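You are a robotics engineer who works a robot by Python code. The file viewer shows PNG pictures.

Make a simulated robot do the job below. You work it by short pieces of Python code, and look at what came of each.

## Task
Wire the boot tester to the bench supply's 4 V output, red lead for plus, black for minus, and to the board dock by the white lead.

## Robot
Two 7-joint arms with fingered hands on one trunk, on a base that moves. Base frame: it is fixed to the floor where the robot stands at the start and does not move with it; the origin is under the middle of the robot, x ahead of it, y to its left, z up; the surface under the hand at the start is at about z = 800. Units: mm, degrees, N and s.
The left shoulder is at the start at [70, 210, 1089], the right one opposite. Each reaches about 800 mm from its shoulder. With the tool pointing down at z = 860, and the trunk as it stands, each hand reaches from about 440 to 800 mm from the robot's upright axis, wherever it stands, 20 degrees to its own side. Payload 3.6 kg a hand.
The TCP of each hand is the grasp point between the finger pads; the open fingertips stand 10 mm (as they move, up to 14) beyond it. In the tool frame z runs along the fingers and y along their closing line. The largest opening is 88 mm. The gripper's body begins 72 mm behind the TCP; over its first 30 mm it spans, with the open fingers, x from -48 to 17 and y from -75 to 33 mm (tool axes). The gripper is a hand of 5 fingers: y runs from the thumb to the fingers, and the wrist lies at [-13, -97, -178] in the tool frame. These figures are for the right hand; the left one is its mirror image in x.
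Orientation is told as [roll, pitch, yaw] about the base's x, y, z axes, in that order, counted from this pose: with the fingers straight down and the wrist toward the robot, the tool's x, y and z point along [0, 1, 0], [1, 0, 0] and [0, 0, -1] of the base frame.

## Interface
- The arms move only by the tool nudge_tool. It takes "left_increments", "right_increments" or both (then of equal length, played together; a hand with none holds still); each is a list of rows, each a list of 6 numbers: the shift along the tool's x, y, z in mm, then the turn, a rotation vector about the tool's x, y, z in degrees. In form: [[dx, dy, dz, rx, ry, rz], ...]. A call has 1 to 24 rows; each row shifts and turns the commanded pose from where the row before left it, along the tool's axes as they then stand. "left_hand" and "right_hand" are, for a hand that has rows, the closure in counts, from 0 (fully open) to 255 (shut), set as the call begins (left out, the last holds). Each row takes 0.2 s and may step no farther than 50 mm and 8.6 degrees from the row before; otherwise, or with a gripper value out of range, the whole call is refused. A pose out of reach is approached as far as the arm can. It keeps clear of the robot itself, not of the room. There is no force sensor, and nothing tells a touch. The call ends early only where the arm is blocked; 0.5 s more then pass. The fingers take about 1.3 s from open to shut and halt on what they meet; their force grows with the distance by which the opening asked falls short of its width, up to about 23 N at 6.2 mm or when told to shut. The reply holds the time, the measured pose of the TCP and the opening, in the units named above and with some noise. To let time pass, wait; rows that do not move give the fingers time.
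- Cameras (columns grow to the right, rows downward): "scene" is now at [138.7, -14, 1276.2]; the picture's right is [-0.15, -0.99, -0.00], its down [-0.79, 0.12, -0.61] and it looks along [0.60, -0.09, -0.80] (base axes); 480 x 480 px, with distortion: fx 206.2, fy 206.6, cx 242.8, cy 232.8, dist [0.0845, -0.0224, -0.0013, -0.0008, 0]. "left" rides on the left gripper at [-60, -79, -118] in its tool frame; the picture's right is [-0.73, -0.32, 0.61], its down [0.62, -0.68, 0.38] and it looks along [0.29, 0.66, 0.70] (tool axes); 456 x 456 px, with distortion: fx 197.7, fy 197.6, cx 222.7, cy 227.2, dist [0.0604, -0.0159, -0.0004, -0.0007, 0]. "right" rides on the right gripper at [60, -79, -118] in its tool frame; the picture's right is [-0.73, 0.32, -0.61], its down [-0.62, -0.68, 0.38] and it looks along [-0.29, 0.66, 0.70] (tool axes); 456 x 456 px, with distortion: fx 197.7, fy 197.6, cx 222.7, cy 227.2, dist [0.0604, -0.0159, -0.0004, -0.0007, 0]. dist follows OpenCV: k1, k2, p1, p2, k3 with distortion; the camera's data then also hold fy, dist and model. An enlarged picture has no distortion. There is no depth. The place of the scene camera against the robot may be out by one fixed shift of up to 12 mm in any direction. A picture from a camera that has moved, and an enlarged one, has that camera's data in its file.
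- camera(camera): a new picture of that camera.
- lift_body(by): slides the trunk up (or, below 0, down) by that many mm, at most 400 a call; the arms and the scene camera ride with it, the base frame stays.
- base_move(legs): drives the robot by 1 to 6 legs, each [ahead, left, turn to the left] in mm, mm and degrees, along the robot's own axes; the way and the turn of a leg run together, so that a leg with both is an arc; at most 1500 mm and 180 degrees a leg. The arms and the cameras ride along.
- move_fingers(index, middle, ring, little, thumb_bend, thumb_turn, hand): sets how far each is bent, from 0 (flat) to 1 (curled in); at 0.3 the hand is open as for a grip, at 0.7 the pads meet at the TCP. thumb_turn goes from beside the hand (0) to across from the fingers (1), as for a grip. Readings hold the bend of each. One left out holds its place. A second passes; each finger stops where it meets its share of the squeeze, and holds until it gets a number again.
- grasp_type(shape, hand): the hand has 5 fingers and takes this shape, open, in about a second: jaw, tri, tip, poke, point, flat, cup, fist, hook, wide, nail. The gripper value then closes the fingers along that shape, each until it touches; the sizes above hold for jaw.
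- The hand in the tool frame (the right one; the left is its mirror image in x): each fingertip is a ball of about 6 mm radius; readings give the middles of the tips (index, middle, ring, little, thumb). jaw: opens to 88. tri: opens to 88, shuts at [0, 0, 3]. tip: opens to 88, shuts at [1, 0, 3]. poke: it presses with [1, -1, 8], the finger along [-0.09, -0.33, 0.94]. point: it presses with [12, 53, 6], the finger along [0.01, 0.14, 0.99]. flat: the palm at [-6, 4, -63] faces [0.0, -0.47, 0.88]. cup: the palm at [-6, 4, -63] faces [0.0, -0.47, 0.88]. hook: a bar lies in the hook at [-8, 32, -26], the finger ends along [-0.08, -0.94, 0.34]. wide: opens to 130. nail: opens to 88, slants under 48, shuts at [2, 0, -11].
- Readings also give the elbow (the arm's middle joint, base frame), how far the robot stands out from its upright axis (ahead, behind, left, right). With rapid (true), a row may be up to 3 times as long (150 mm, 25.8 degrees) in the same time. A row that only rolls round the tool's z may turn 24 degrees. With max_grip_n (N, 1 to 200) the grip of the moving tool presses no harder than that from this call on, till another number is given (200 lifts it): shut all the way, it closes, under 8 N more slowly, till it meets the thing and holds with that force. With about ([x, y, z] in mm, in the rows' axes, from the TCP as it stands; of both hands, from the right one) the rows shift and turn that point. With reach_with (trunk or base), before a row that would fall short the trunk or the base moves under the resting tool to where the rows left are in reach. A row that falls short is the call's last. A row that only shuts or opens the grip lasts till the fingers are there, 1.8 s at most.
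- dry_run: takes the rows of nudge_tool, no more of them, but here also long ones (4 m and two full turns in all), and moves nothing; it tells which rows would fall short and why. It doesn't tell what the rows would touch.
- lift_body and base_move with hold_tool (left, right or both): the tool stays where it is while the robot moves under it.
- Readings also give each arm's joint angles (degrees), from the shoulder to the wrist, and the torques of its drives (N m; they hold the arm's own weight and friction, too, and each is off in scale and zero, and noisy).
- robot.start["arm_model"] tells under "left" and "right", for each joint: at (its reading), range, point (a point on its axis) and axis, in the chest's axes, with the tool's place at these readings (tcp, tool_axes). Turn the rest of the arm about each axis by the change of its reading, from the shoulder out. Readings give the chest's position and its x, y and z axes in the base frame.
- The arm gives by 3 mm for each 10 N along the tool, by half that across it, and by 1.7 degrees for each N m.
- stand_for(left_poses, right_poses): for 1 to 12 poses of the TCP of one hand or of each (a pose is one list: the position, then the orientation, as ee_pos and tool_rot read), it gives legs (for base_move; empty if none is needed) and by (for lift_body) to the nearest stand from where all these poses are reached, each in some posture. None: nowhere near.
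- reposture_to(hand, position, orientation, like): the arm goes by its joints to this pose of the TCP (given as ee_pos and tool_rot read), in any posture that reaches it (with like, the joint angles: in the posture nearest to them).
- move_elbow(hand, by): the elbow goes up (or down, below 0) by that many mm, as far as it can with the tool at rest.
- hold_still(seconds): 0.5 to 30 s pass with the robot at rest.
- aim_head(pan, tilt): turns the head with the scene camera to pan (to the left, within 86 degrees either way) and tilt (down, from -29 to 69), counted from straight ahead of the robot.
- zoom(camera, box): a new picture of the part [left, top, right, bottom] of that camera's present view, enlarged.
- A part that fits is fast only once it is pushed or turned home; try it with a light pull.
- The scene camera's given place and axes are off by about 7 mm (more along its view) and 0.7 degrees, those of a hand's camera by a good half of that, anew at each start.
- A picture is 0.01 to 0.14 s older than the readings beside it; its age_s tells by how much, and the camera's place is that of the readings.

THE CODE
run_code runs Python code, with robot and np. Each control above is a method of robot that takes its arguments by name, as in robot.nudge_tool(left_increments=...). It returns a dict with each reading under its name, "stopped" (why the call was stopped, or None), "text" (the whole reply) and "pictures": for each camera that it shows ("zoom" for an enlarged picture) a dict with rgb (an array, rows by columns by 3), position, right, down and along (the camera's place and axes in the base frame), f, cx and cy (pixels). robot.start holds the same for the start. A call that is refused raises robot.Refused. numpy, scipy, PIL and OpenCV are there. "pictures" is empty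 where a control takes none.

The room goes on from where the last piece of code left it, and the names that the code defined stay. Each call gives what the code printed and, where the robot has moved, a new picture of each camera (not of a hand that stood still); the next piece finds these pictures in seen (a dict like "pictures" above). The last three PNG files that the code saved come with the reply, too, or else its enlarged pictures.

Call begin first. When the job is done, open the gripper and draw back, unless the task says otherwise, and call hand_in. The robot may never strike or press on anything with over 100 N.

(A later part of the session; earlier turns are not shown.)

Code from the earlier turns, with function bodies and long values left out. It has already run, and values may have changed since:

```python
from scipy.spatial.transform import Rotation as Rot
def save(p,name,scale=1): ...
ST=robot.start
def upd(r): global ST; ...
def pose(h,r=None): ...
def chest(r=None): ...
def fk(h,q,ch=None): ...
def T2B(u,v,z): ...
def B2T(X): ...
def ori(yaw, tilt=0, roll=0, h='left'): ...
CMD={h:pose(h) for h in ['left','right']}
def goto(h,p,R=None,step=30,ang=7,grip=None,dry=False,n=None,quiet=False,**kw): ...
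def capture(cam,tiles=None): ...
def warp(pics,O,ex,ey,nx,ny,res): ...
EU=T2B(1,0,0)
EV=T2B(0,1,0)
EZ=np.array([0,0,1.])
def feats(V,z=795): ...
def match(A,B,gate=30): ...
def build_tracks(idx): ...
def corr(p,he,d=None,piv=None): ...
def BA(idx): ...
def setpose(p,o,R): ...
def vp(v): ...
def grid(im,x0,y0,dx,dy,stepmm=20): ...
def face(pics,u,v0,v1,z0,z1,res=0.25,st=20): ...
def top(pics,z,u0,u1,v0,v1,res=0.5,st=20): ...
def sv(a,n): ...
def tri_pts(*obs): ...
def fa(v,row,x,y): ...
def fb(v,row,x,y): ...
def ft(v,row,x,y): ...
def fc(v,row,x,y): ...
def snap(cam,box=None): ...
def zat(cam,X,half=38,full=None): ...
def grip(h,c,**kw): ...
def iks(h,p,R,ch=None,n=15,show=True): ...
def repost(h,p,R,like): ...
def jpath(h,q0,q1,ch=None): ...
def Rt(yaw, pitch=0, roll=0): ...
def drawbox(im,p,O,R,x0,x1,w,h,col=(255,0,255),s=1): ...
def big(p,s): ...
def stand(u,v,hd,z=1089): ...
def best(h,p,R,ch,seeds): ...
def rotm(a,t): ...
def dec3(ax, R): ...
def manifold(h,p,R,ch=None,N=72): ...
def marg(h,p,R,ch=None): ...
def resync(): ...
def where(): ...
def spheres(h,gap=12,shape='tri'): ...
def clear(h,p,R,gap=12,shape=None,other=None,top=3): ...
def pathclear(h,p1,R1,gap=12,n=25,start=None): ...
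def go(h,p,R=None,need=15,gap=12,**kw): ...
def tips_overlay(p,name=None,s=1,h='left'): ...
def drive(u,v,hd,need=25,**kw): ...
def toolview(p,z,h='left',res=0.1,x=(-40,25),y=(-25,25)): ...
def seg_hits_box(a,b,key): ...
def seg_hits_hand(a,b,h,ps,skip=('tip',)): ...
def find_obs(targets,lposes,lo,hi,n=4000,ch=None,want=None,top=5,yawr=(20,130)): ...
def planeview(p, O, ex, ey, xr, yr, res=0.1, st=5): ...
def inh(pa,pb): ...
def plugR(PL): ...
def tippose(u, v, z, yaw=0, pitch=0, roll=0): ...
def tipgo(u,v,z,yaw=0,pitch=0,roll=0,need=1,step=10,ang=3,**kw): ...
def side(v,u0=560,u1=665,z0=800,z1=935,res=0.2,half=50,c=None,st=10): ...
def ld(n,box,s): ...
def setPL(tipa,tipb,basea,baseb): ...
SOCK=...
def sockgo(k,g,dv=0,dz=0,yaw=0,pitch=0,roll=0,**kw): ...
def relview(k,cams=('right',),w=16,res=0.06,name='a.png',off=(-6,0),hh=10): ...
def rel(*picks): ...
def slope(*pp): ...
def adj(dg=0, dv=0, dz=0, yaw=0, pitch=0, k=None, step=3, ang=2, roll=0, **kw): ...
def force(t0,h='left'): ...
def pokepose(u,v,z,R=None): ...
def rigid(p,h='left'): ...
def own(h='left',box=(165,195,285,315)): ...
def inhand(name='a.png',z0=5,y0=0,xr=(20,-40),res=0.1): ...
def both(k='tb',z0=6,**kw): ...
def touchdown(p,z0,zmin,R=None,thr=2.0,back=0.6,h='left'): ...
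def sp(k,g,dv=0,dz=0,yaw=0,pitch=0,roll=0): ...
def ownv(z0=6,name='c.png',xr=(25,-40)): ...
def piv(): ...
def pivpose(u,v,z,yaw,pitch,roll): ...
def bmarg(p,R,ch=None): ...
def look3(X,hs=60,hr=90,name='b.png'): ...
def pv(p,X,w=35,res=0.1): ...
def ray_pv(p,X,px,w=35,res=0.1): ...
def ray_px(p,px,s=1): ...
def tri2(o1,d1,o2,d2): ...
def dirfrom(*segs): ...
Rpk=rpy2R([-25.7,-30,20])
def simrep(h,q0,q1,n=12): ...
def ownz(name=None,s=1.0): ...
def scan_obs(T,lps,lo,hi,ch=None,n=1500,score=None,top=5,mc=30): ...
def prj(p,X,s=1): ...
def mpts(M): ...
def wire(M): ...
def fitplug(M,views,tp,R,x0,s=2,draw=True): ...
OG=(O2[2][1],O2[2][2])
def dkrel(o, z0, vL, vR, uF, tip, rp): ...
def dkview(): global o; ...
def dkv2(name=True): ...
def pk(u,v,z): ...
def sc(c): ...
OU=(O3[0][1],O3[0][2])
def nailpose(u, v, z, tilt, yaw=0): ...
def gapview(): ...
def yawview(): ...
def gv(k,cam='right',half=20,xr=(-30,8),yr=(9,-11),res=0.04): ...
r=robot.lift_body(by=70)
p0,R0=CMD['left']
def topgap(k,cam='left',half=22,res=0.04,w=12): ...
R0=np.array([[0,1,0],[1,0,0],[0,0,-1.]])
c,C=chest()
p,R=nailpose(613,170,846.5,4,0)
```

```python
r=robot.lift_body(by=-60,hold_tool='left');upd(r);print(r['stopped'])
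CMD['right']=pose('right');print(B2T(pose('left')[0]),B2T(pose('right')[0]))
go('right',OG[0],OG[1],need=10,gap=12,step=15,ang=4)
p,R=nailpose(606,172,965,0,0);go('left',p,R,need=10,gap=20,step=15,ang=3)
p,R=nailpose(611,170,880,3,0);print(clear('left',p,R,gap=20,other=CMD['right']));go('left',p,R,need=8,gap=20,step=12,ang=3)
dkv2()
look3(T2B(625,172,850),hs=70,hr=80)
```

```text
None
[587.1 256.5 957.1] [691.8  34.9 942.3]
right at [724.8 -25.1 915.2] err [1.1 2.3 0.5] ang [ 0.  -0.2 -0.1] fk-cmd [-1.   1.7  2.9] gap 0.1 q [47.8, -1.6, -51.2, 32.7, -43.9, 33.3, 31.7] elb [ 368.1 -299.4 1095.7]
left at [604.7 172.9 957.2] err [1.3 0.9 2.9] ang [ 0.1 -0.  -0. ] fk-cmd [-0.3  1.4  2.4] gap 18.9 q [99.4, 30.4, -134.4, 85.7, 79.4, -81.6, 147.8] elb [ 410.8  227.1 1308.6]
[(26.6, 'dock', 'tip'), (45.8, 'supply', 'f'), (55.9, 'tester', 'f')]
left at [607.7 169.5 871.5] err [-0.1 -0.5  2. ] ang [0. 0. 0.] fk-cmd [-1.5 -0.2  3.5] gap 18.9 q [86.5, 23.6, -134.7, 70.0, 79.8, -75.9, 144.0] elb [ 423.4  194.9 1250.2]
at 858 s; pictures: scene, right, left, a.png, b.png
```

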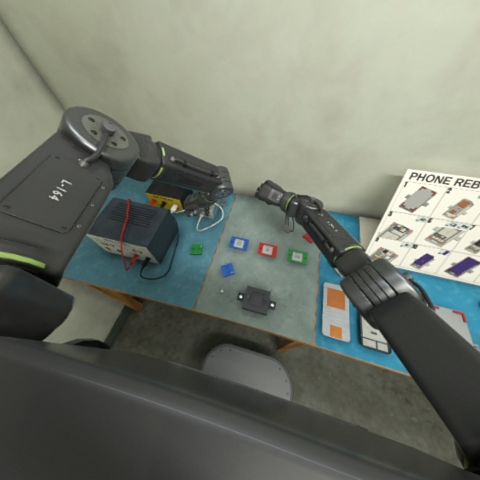

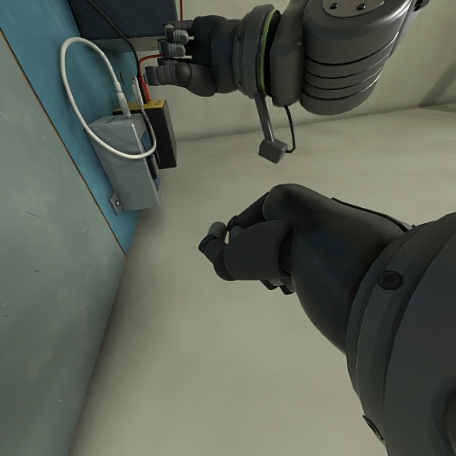

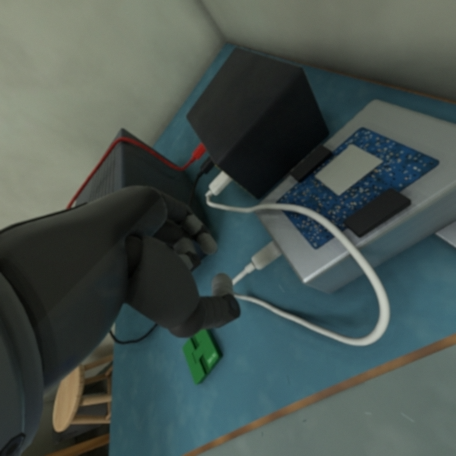

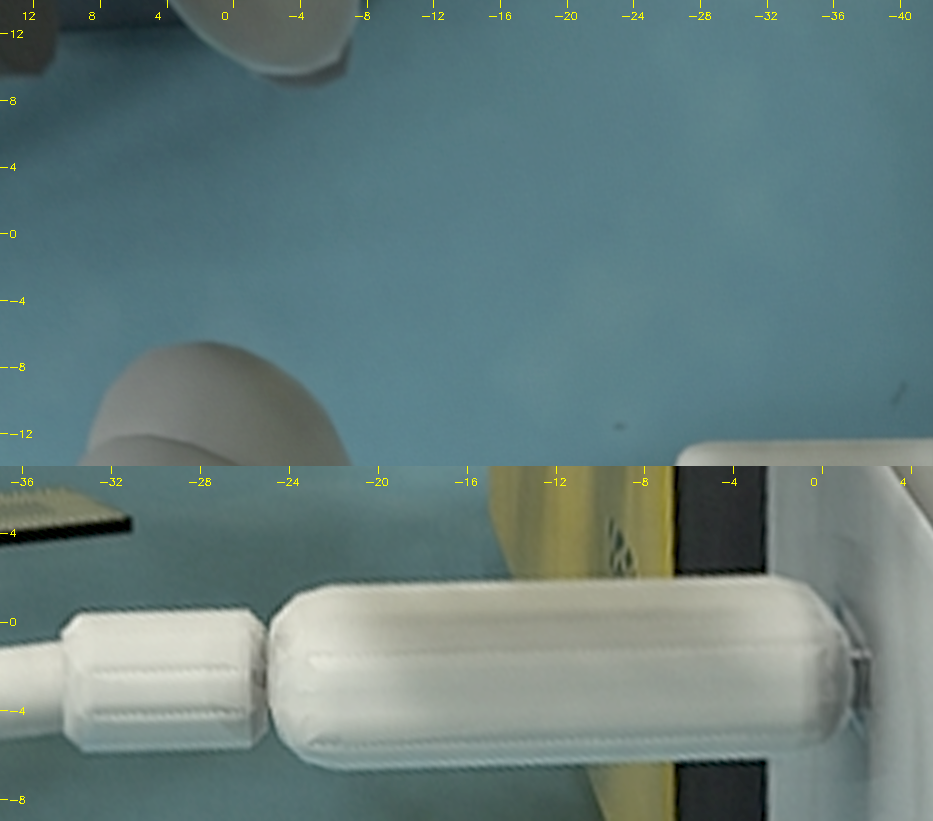

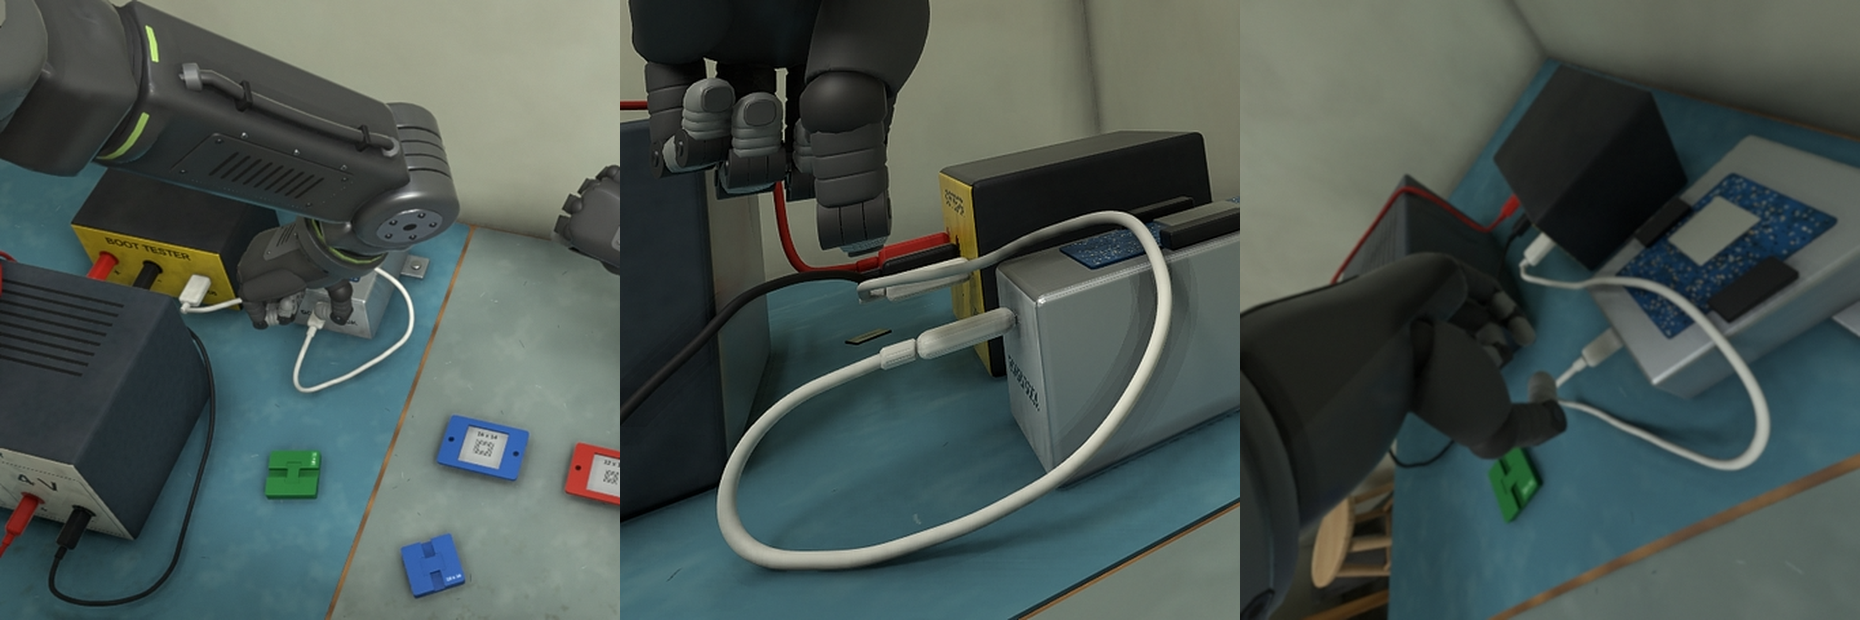

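```python
p,R=nailpose(612,171,852,2,0);go('left',p,R,need=5,gap=20,step=7,ang=2)
t0=np.array(ST['left_joint torques'])
p,R=nailpose(612,171,843,2,0);go('left',p,R,need=5,gap=20,step=3,ang=2);print(force(t0))
dkv2()
ownz('b.png',1.3)
```

```text
left at [610.2 170.8 843.1] err [ 1.2 -0.2  1.7] ang [0.1 0.3 0.1] fk-cmd [-1.2  0.2  3.3] gap 18.9 q [82.0, 21.9, -134.3, 64.9, 78.3, -73.5, 144.0] elb [ 418.1  182.2 1227. ]
left at [609.4 171.5 834.6] err [0.3 0.5 2.2] ang [0.1 0.3 0.1] fk-cmd [-0.6  0.7  3.6] gap 18.9 q [80.5, 21.2, -134.1, 62.8, 78.1, -72.9, 143.5] elb [ 419.2  180.2 1220.7]
[ 0.1 -0.  -0.3]
at 861 s; pictures: scene, left, a.png, b.png
```

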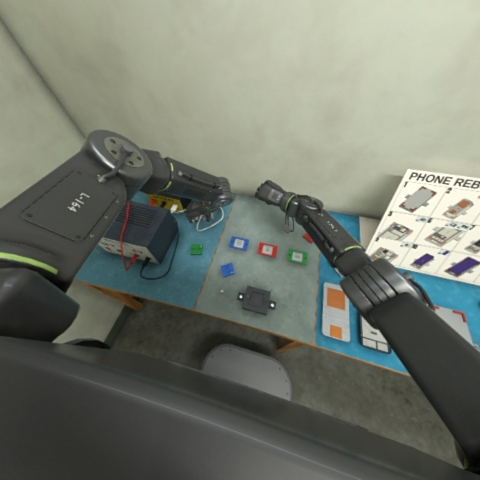

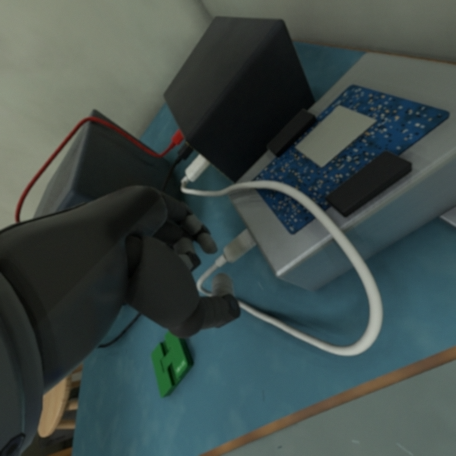

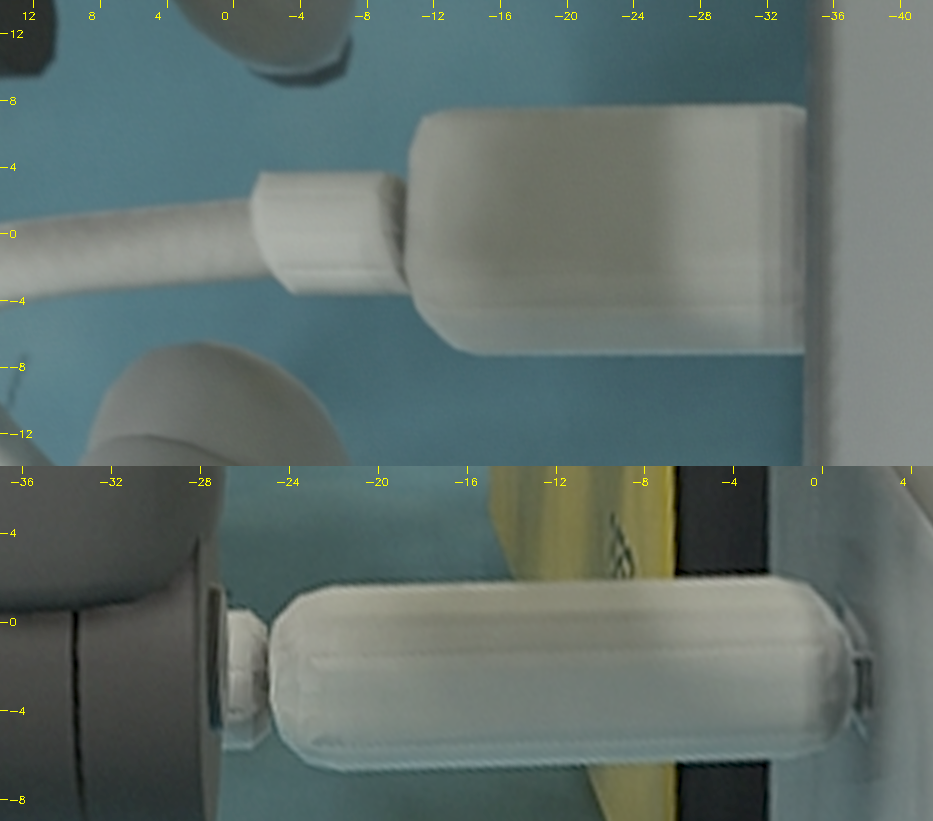

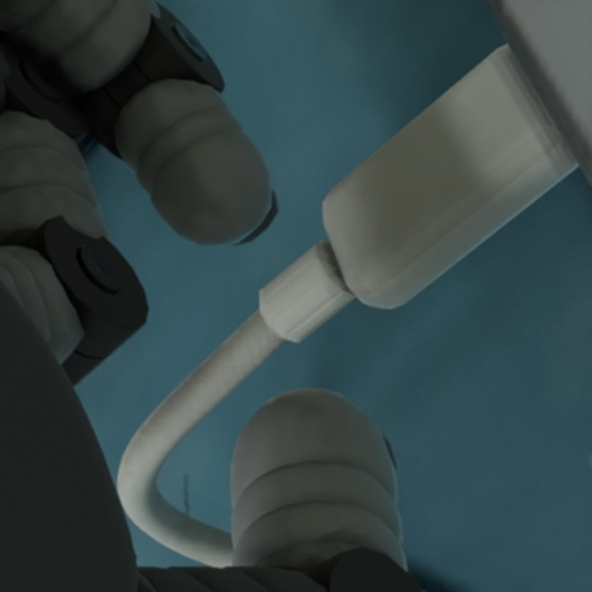

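```python
def gapdk():
    u,v,z,y=SOCK['dk'];O=T2B(u,v,z);p=zat('right',O,24)
    d=O-p['position'];d/=np.linalg.norm(d);e1=np.cross(d,EZ);e1/=np.linalg.norm(e1);e2=np.cross(e1,d)
    return planeview(p,O,e1,e2,(-4,5),(4,-8),0.025,1)
adj(2.5,0,0,0,0,k='dk');t0=np.array(ST['left_joint torques']);ims=[gapdk()]
upd(robot.nudge_tool(left_increments=[[0]*6]*5,left_hand=255,max_grip_n=6));print(ST['left_finger_gap'],force(t0))
upd(robot.nudge_tool(left_increments=[[0]*6]*3,left_hand=255,max_grip_n=14));print(ST['left_finger_gap'],force(t0))
ims.append(gapdk())
for i in range(4):
    adj(1.2,0,0,0,0,k='dk',quiet=True);F=force(t0);print(B2T(pose('left')[0]),F,ST['left_finger_gap'])
    if F[0]>12:break
ims.append(gapdk())
dkv2();sv(np.hstack(ims),'b.png')
```

```text
left at [612.6 170.5 834.1] err [ 1.1 -0.5  1.7] ang [0.1 0.3 0.2] fk-cmd [-0.9  0.8  3.2] gap 18.9 q [80.2, 20.9, -133.9, 61.8, 78.3, -72.9, 142.9] elb [ 421.   181.3 1216.6]
0.1 [ 1.3 -0.6  0. ]
0.1 [ 0.4 -0.9  0.5]
[612.7 170.6 834.1] [ 3.2 -0.8  0.2] 0.1
[612.8 170.6 834. ] [ 6.3 -1.2  0.4] 0.1
[612.9 170.6 833.9] [ 7.  -1.1  0.2] 0.1
[613.5 170.5 834. ] [ 9.2 -1.9  0.3] 0.1
at 867 s; pictures: scene, left, a.png, b.png
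```

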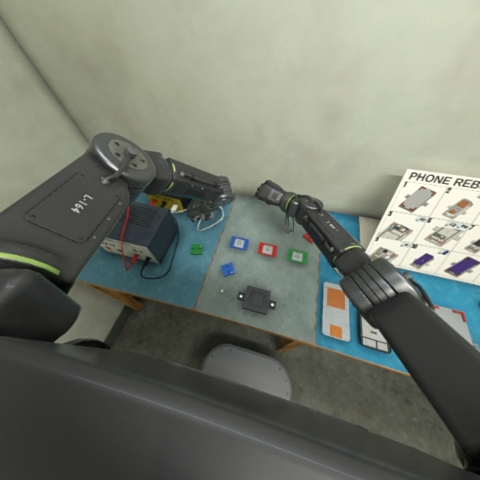

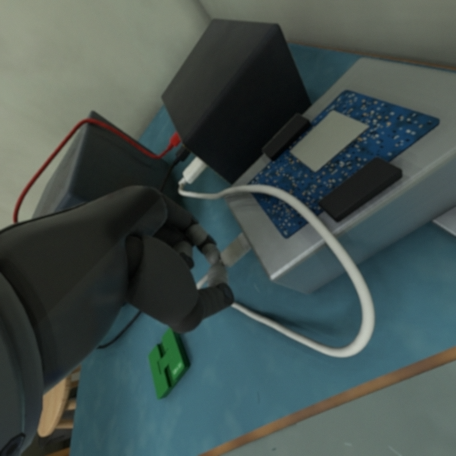

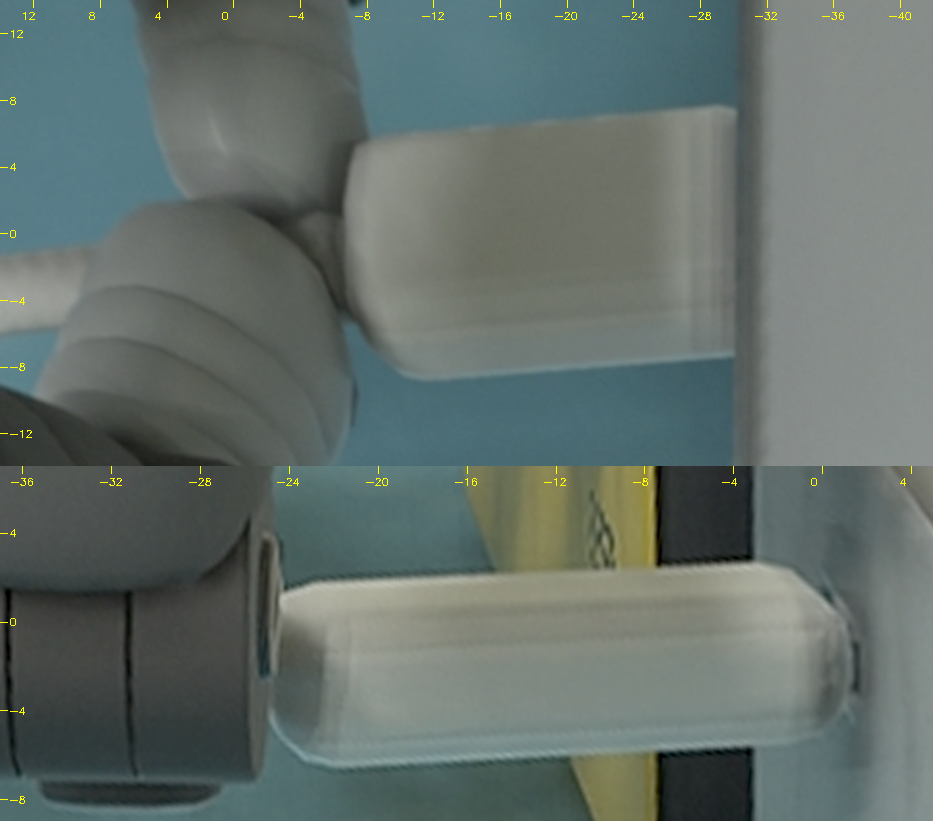

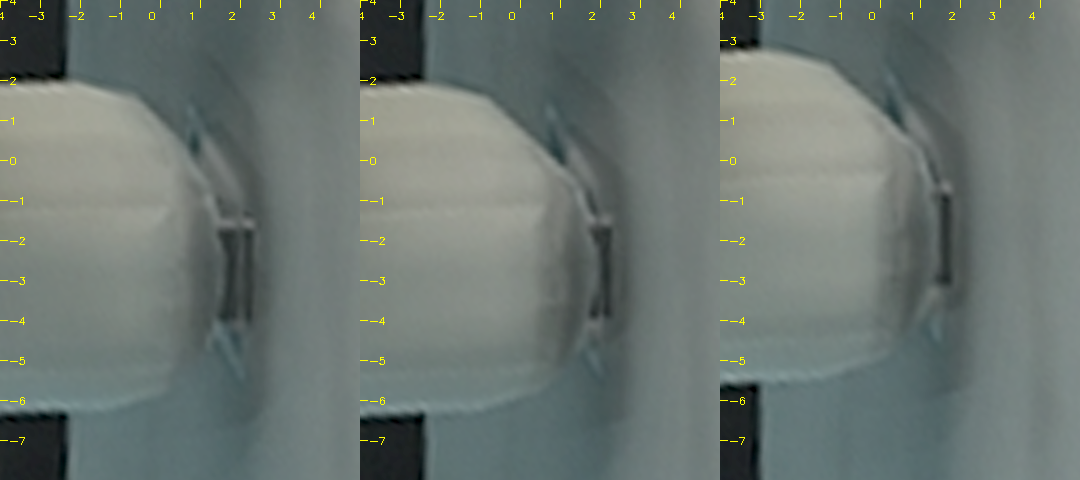

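```python
ims=[]
for (a,b,c_) in [(0.6,1.2,0),(0.8,1.0,0),(1.2,0.3,0),(1.2,0,0)]:
    adj(a,b,c_,0,0,k='dk',quiet=True);F=force(t0);print(B2T(pose('left')[0]),F,ST['left_finger_gap']);ims.append(gapdk())
    if F[0]>18:break
dkv2();sv(np.hstack(ims),'b.png')
```

```text
[614.1 172.8 834.1] [10.  -2.1 -0.3] 0.1
[614.2 173.3 834. ] [10.1  0.  -1.3] 0.1
[614.9 174.1 833.7] [14.2 -0.7 -0.3] 0.1
[615.  174.  833.3] [15.5 -0.7 -0.6] 0.1
at 869 s; pictures: scene, a.png, b.png
```

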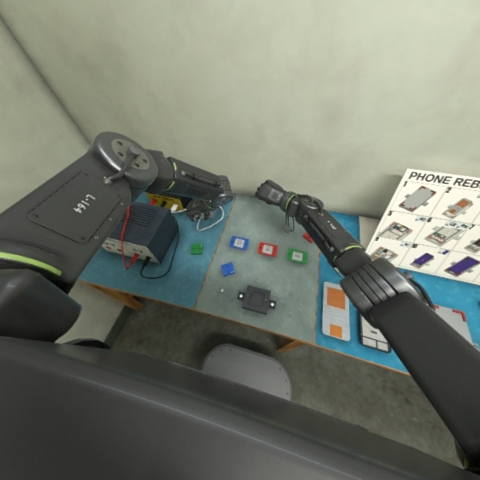

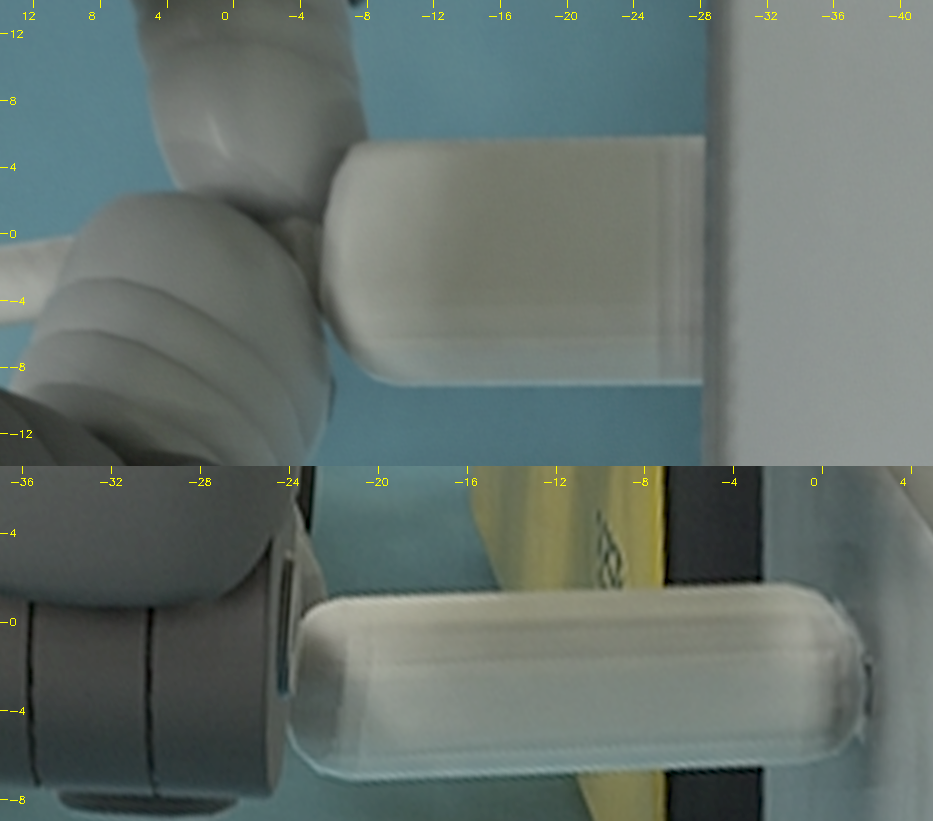

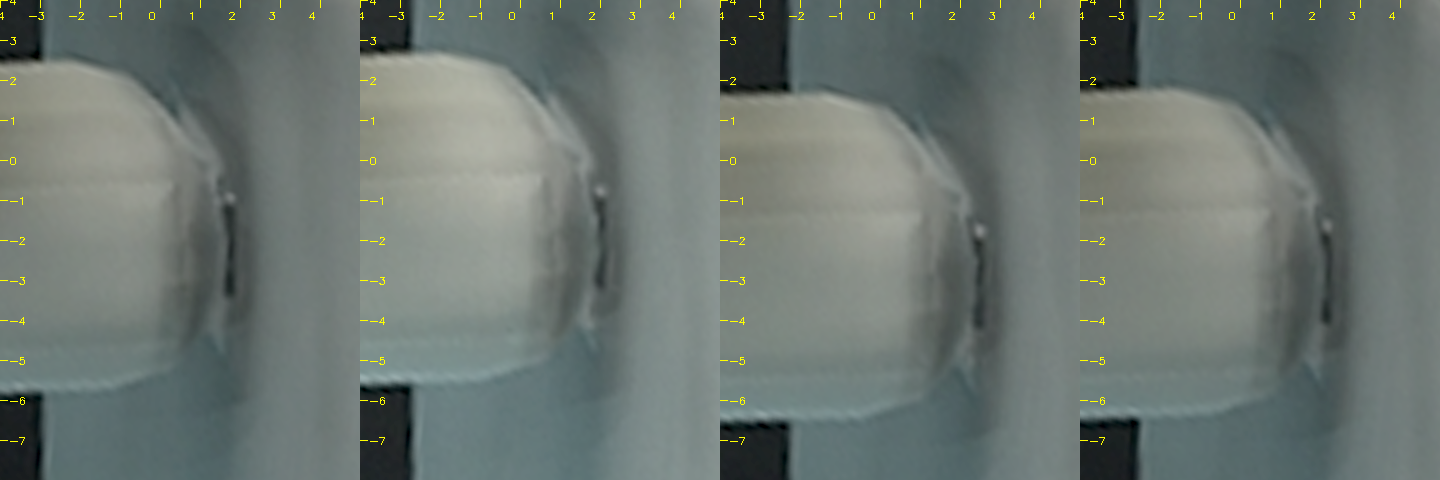

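```python
ims=[]
adj(0.8,0,0,0,0,k='dk',quiet=True);print(force(t0));ims.append(gapdk())
for (a,b,c_) in [(-2.5,0,0),(-2.0,0,0)]:
    adj(a,b,c_,0,0,k='dk',quiet=True);F=force(t0);print(B2T(pose('left')[0]),F,ST['left_finger_gap'])
ims.append(gapdk())
upd(robot.nudge_tool(left_increments=[[0]*6]*3,left_hand=222));print(ST['left_finger_gap'],force(t0))
upd(robot.nudge_tool(left_increments=[[0]*6]*3,left_hand=200));print(ST['left_finger_gap'],force(t0))
ims.append(gapdk())
dkv2();sv(np.hstack(ims),'b.png')
```

```text
[18.2 -0.6 -1.1]
[614.5 172.9 833.7] [11.5 -0.5  0.4] 0.1
[614.3 173.  833.6] [ 8.1 -0.5  0.2] 0.1
12.5 [0.  1.5 0.2]
18.8 [-0.3  0.1  0.4]
at 873 s; pictures: scene, left, a.png, b.png
```

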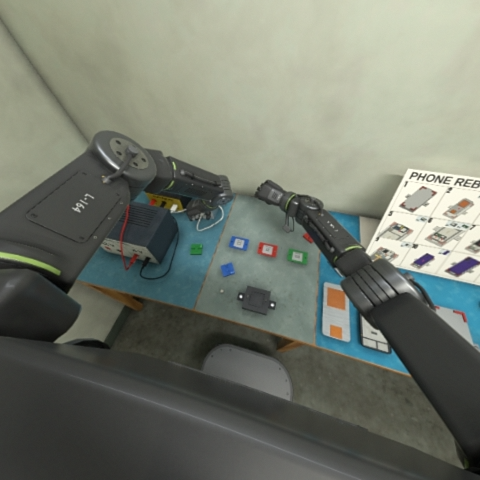

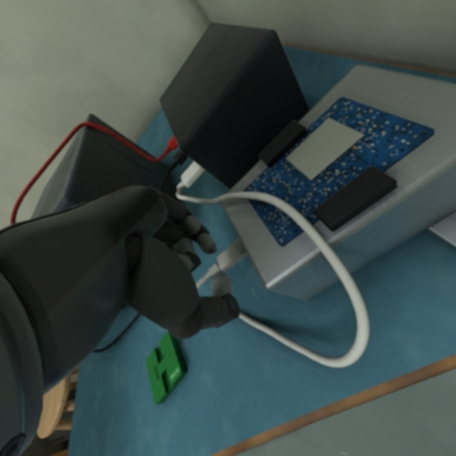

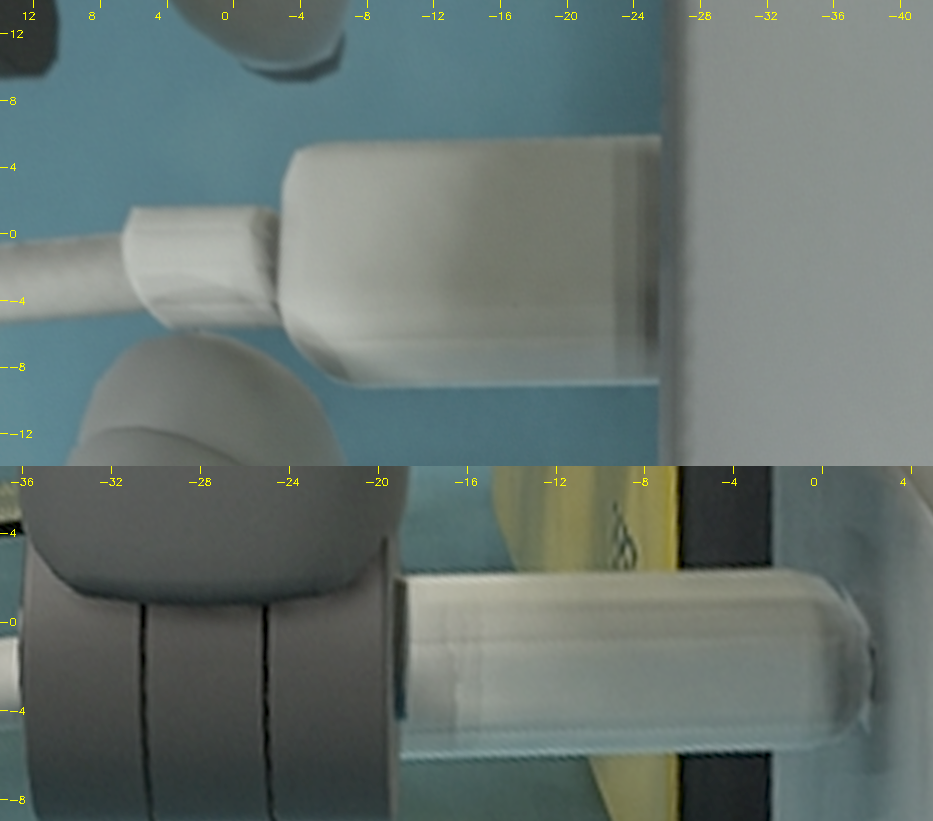

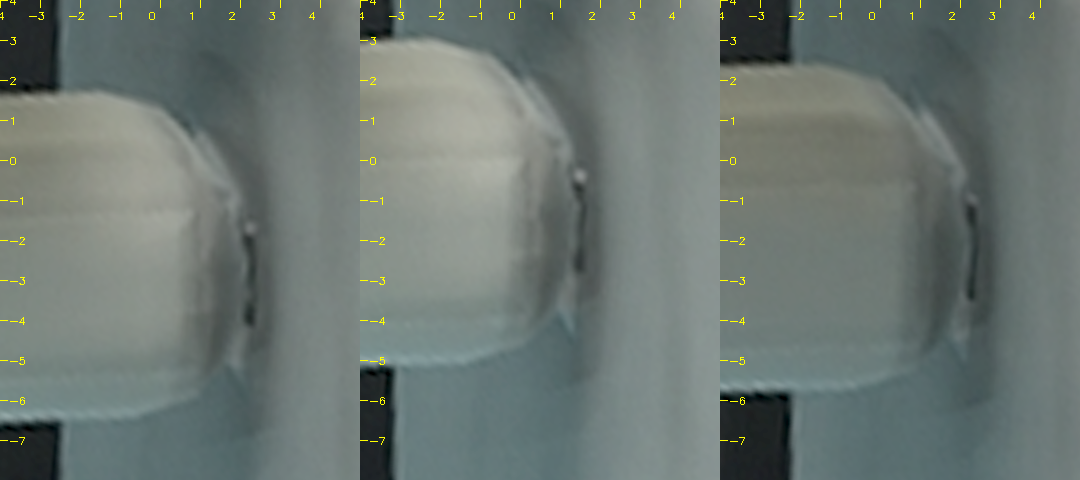

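```python
p,R=CMD['left'];go('left',p-EU*3-EV*1.5+EZ*8,R,need=3,gap=20,step=3);print(force(t0))
p,R=nailpose(605,172,890,0,0);go('left',p,R,need=8,gap=20,step=10,ang=2)
r=robot.lift_body(by=55);upd(r);print(r['stopped']);resync()
p,R=nailpose(600,172,962,0,0);go('left',p,R,need=10,gap=20,step=10,ang=2)
p,R=nailpose(583,300,962,0,0);print(clear('left',p,R,gap=20),bmarg(p,R));go('left',p,R,need=15,gap=20,step=20,ang=2)
def topgap(k,cam='left',half=22,res=0.05,w=10,dz=2):
    u,v,z,y=SOCK[k];O=T2B(u,v,z);p=zat(cam,O-Rt(y)[:,0]*8,half);print(k,B2T(p['position']))
    Rs=Rt(y);return planeview(p,O+EZ*dz,-Rs[:,1],Rs[:,0],(-w,w),(8,-16),res,2)
sv(np.hstack([topgap(k) for k in ('tr','tb','tu','dk')]),'a.png')
```

```text
left at [614.  171.9 841.6] err [ 0.6 -0.1  1.2] ang [0.1 0.3 0.1] fk-cmd [-0.7  0.3  3.4] gap 18.6 q [82.0, 20.9, -135.3, 63.1, 79.5, -72.7, 143.0] elb [ 422.5  182.4 1222.4]
[-0.8 -0.2  1.5]
left at [602.7 172.2 880.4] err [0.3 0.2 1.1] ang [-0.1 -0.   0.2] fk-cmd [-1.4  0.5  3.4] gap 18.6 q [89.0, 26.1, -135.4, 76.5, 76.6, -75.5, 149.4] elb [ 418.1  207.  1259.2]
None
left at [596.3 172.  951.4] err [-1.1 -0.   0.1] ang [-0.1  0.1  0.2] fk-cmd [-2.2  0.3  1. ] gap 18.6 q [92.3, 27.5, -136.6, 81.0, 77.3, -76.2, 150.8] elb [ 415.   213.1 1330.5]
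[(18.0, 'supply', 'tip'), (85.5, 'tester', 'tip'), (124.6, 'wall', 'cam')] (9, [92.0, 45.0, -135.0, 81.0, 67.0, -72.0, 139.0])
left at [579.4 300.5 951.7] err [-1.   0.5  0.4] ang [-0.1  0.1  0.2] fk-cmd [-2.3  0.2  1.1] gap 18.6 q [91.7, 45.4, -134.9, 81.7, 67.1, -72.2, 139.6] elb [ 365.1  291.3 1325.1]
tr [ 642.9  223.8 1063.9]
tb [ 642.9  223.8 1063.9]
tu [ 642.9  223.8 1063.9]
dk [ 642.9  223.8 1063.9]
at 880 s; pictures: scene, right, left, a.png
```

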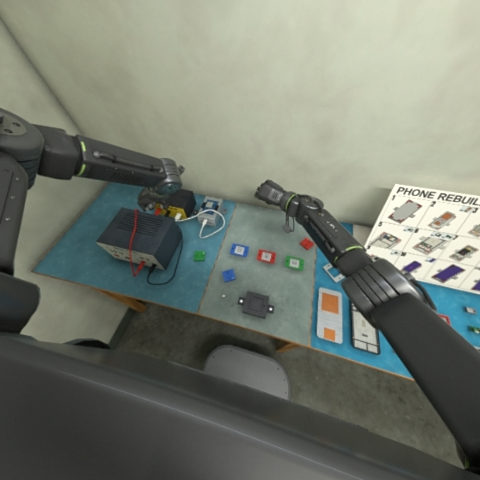

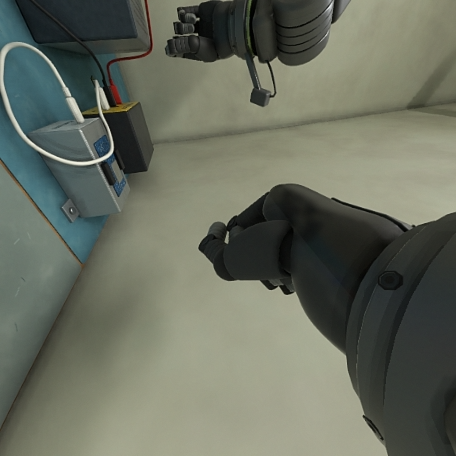

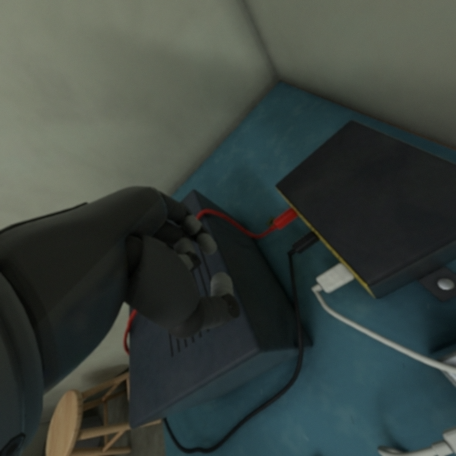

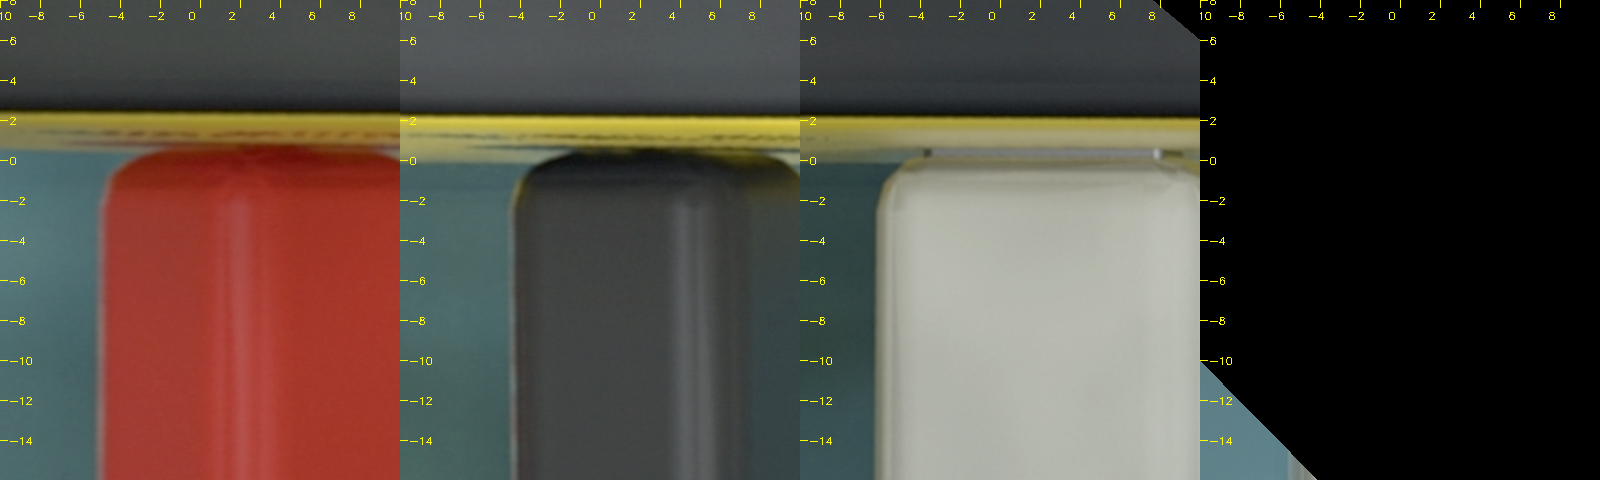

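```python
print(SOCK)
go('right',T2B(660,-120,1010),CMD['right'][1],need=15,gap=12,step=25,ang=5)
try:
    go('right',T2B(470,-390,1060),Rpk,need=15,gap=12,step=30,ang=6)
except Exception as e: print(e)
p,R=nailpose(560,300,1010,0,0);go('left',p,R,need=15,gap=20,step=20,ang=2)
p,R=nailpose(352,320,1010,0,0);print(clear('left',p,R,gap=20),bmarg(p,R),goto('left',p,R,dry=True))
```

```text
{'sb': (420.3, 276.5, 841, -1.8), 'sr': (421.6, 319, 841, -1.8), 'tr': (647.6, 373.9, 841, 0), 'tb': (647.6, 331.7, 841.3, 0), 'tu': (647.4, 284.6, 841.6, 0), 'dk': (647, 171.6, 841.6, 0)}
right at [ 657.6 -121.1 1011.5] err [-2.4 -1.1  1.5] ang [-0.1 -0.  -0.1] fk-cmd [-5.2 -1.3  3.2] gap 0.1 q [41.2, 29.8, -62.5, 79.8, -46.7, 18.3, 53.2] elb [ 324.6 -458.4 1138.6]
right at [ 469.8 -391.1 1060.3] err [-0.2 -1.1  0.3] ang [-0.1 -0.1 -0.1] fk-cmd [-2.9 -0.1  0.5] gap 0.1 q [8.3, 92.1, -56.7, 134.9, -56.7, -32.4, 100.8] elb [ 149.3 -634.9 1330.4]
left at [555.5 300.8 999.6] err [-1.9  0.8  0.3] ang [ 0.1 -0.1  0.1] fk-cmd [-2.2  1.3  1.2] gap 18.6 q [99.3, 52.6, -134.9, 93.4, 65.1, -78.5, 140.1] elb [ 339.2  320.4 1356.8]
[(88.9, 'supply', 'tip'), (191.3, 'table', 'tip'), (307.1, 'tester', 'tip')] (-13, [122.0, 92.0, -160.0, 133.0, 37.0, -93.0, 144.0]) left hand would fall short: row 4, 5, 6, 7 (row 4: joint 3, 6 at its end (1 is at the shoulder); short by 27.0 mm and 0.0 degrees; another posture of the arm reaches the last pose; with reach_with the robot looks for a place from which the rows are in reach)
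left fingertips at the last pose, as now bent (base frame): [[458.0, 164.0, 1009.0], [442.0, 151.0, 1039.0], [428.0, 154.0, 1046.0], [420.0, 156.0, 1051.0], [445.0, 135.0, 1010.0]]
at 887 s; pictures: scene, right, left
```

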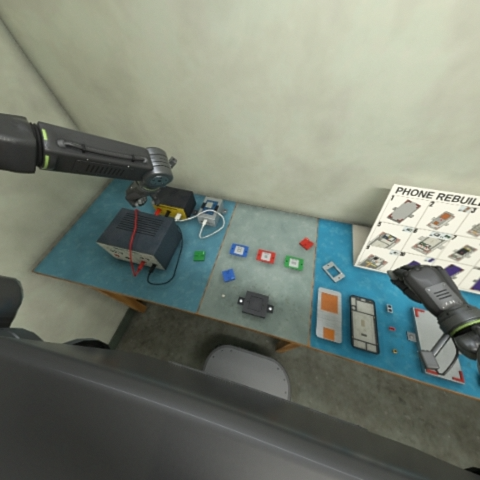

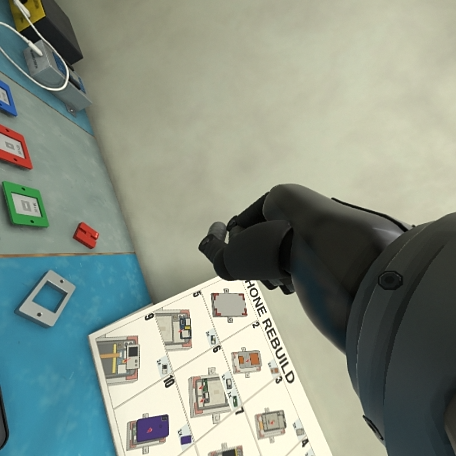

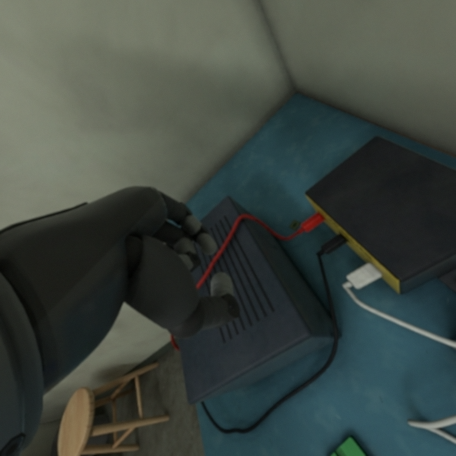

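```python
for yaw,u,v in [(-90,490,350),(-70,465,365),(-50,440,370)]:
    p,R=nailpose(u,v,1010,0,yaw);print(yaw,'cam',B2T(p+R@np.array([-60,-79,-118])),clear('left',p,R,gap=20),marg('left',p,R),goto('left',p,R,dry=True)[:200])
```

```text
-90 cam [ 411.   292.6 1117.3] [(65.3, 'supply', 'tip'), (178.1, 'tester', 'tip'), (191.3, 'table', 'tip')] 38 every row is in reach
left fingertips at the last pose, as now bent (base frame): [[605.0, 114.0, 1009.0], [591.0, 130.0, 1039.0], [594.0, 144.0, 1046.0], [597.0, 152.0, 1051.0], [576.0, 127.0, 1010.0
-70 cam [ 410.4  284.  1117.3] [(65.3, 'supply', 'tip'), (191.3, 'table', 'tip'), (197.2, 'tester', 'tip')] 31 every row is in reach
left fingertips at the last pose, as now bent (base frame): [[590.0, 143.0, 1009.0], [571.0, 153.0, 1039.0], [569.0, 167.0, 1046.0], [569.0, 176.0, 1051.0], [558.0, 145.0, 1010.0
-50 cam [ 416.4  275.2 1117.3] [(65.3, 'supply', 'tip'), (191.3, 'table', 'tip'), (219.1, 'tester', 'tip')] 25 every row is in reach
left fingertips at the last pose, as now bent (base frame): [[568.0, 163.0, 1009.0], [547.0, 167.0, 1039.0], [541.0, 180.0, 1046.0], [537.0, 188.0, 1051.0], [537.0, 155.0, 1010.0
at 887 s; pictures: scene
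```

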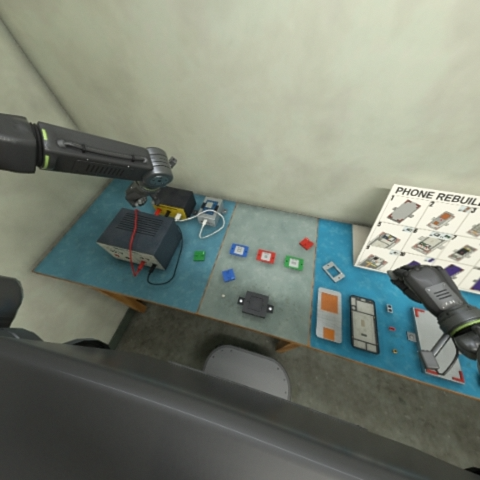

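```python
p,R=nailpose(467,350,1010,0,-70);go('left',p,R,need=30,gap=20,step=20,ang=6)
sv(np.hstack([topgap(k,half=24,w=13,dz=0) for k in ('sr','sb')]),'a.png')
save(zat('scene',T2B(420,320,850),95),'b.png',1.8)
```

```text
left at [464.8 354.8 999.3] err [-1.3  2.4  0. ] ang [ 0.4 -0.2 -0.1] fk-cmd [-2.8  2.1  0.6] gap 18.6 q [96.7, 96.6, -129.5, 113.8, 34.0, -38.6, 69.1] elb [ 124.8  399.8 1331.8]
sr [ 413.8  269.9 1112.2]
sb [ 413.8  269.9 1112.2]
at 890 s; pictures: scene, left, a.png, b.png
```

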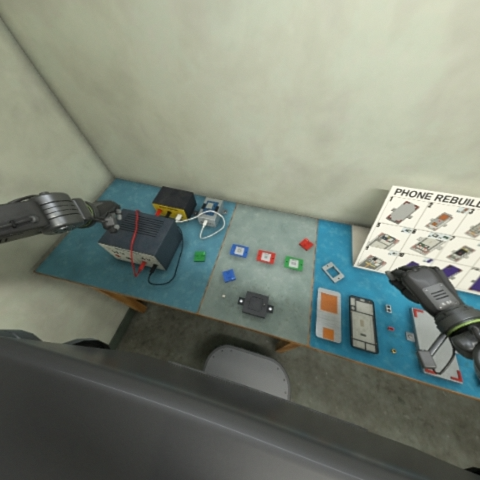

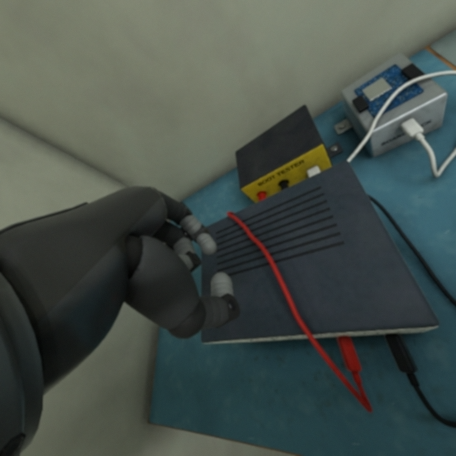

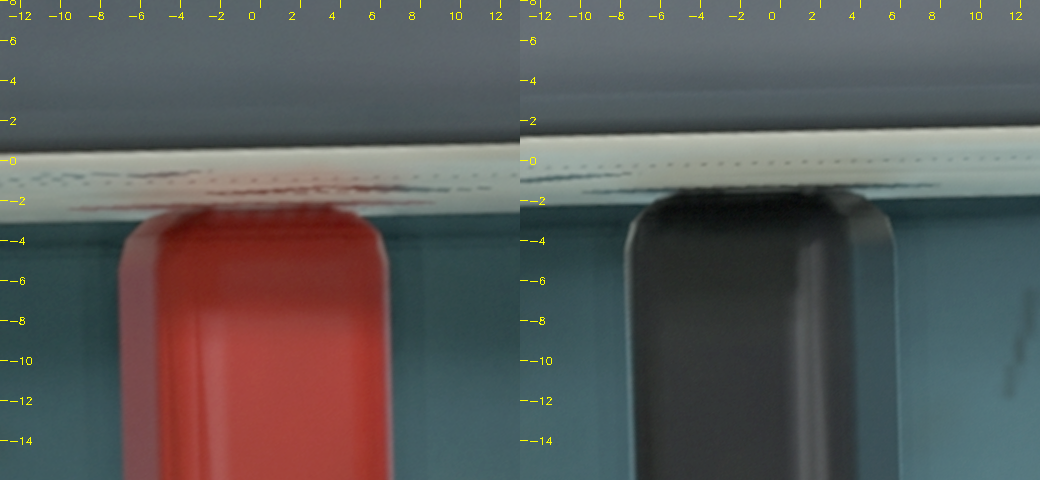

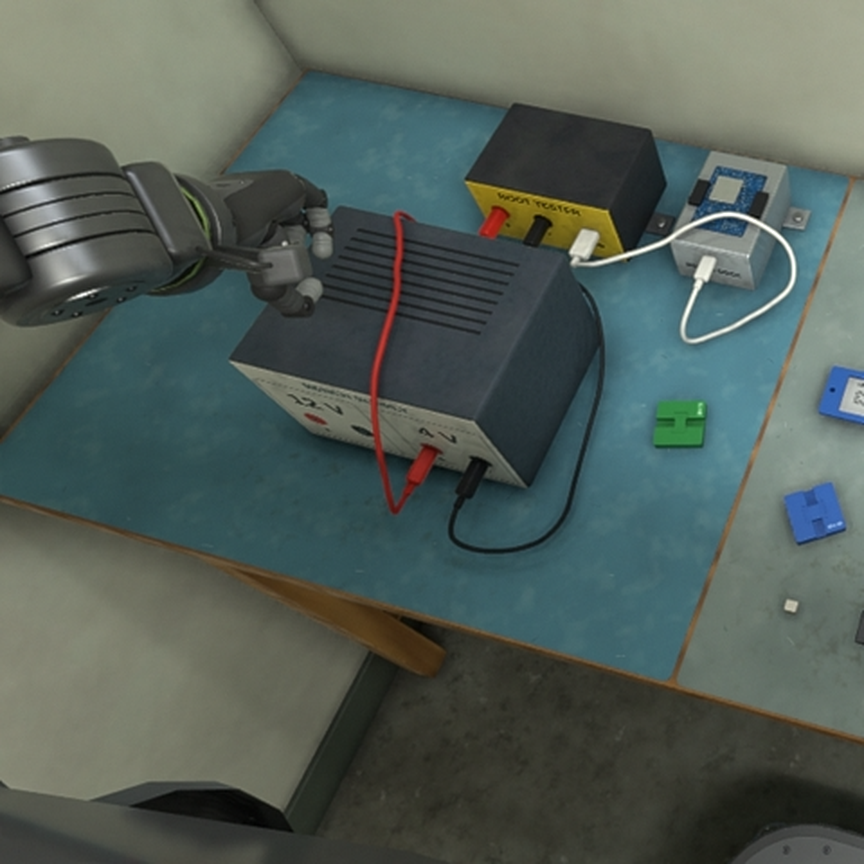

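```python
p,R=nailpose(420,400,1100,0,-70);print(clear('left',p,R,gap=60),goto('left',p,R,dry=True)[:150])
go('left',p,R,need=30,gap=20,step=20,ang=6)
upd(robot.grasp_type(shape='jaw',hand='left'));upd(robot.grasp_type(shape='jaw',hand='right'))
upd(robot.nudge_tool(left_increments=[[0]*6]*2,right_increments=[[0]*6]*2,left_hand=0,right_hand=0))
upd(robot.hold_still(seconds=4))
print(ST['left_finger_gap'],ST['right_finger_gap'],B2T(pose('left')[0]),B2T(pose('right')[0]))
now=robot.camera(camera='scene')['pictures']['scene'];st=robot.start['pictures']['scene']
A=top([st],803,290,800,-520,560,1.0,100);B=top([now],803,290,800,-520,560,1.0,100)
sv(np.vstack([A,B]),'a.png')
save(zat('scene',T2B(650,260,845),150),'b.png',2)
save(zat('scene',T2B(415,330,850),110),'c.png',1.6)
```

```text
[(155.3, 'supply', 'tip'), (236.4, 'lwall', 'palm'), (277.1, 'tester', 'tip')] every row is in reach
left fingertips at the last pose, as now bent (base frame): [[563.0, 193.0, 1099.0], [544.0, 204.0, 1129.0], [542.0, 218.0, 1136
left at [ 418.5  404.3 1090.8] err [-0.6  1.9  1.5] ang [ 0.3 -0.1  0. ] fk-cmd [-2.6  3.6  2.1] gap 18.6 q [92.7, 114.0, -107.6, 118.7, 59.2, -45.2, 37.4] elb [  40.4  385.1 1337.8]
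80.0 85.0 [ 418.6  404.2 1090.8] [ 468.9 -389.5 1059.8]
at 901 s; pictures: scene, right, left, a.png, b.png, c.png
```

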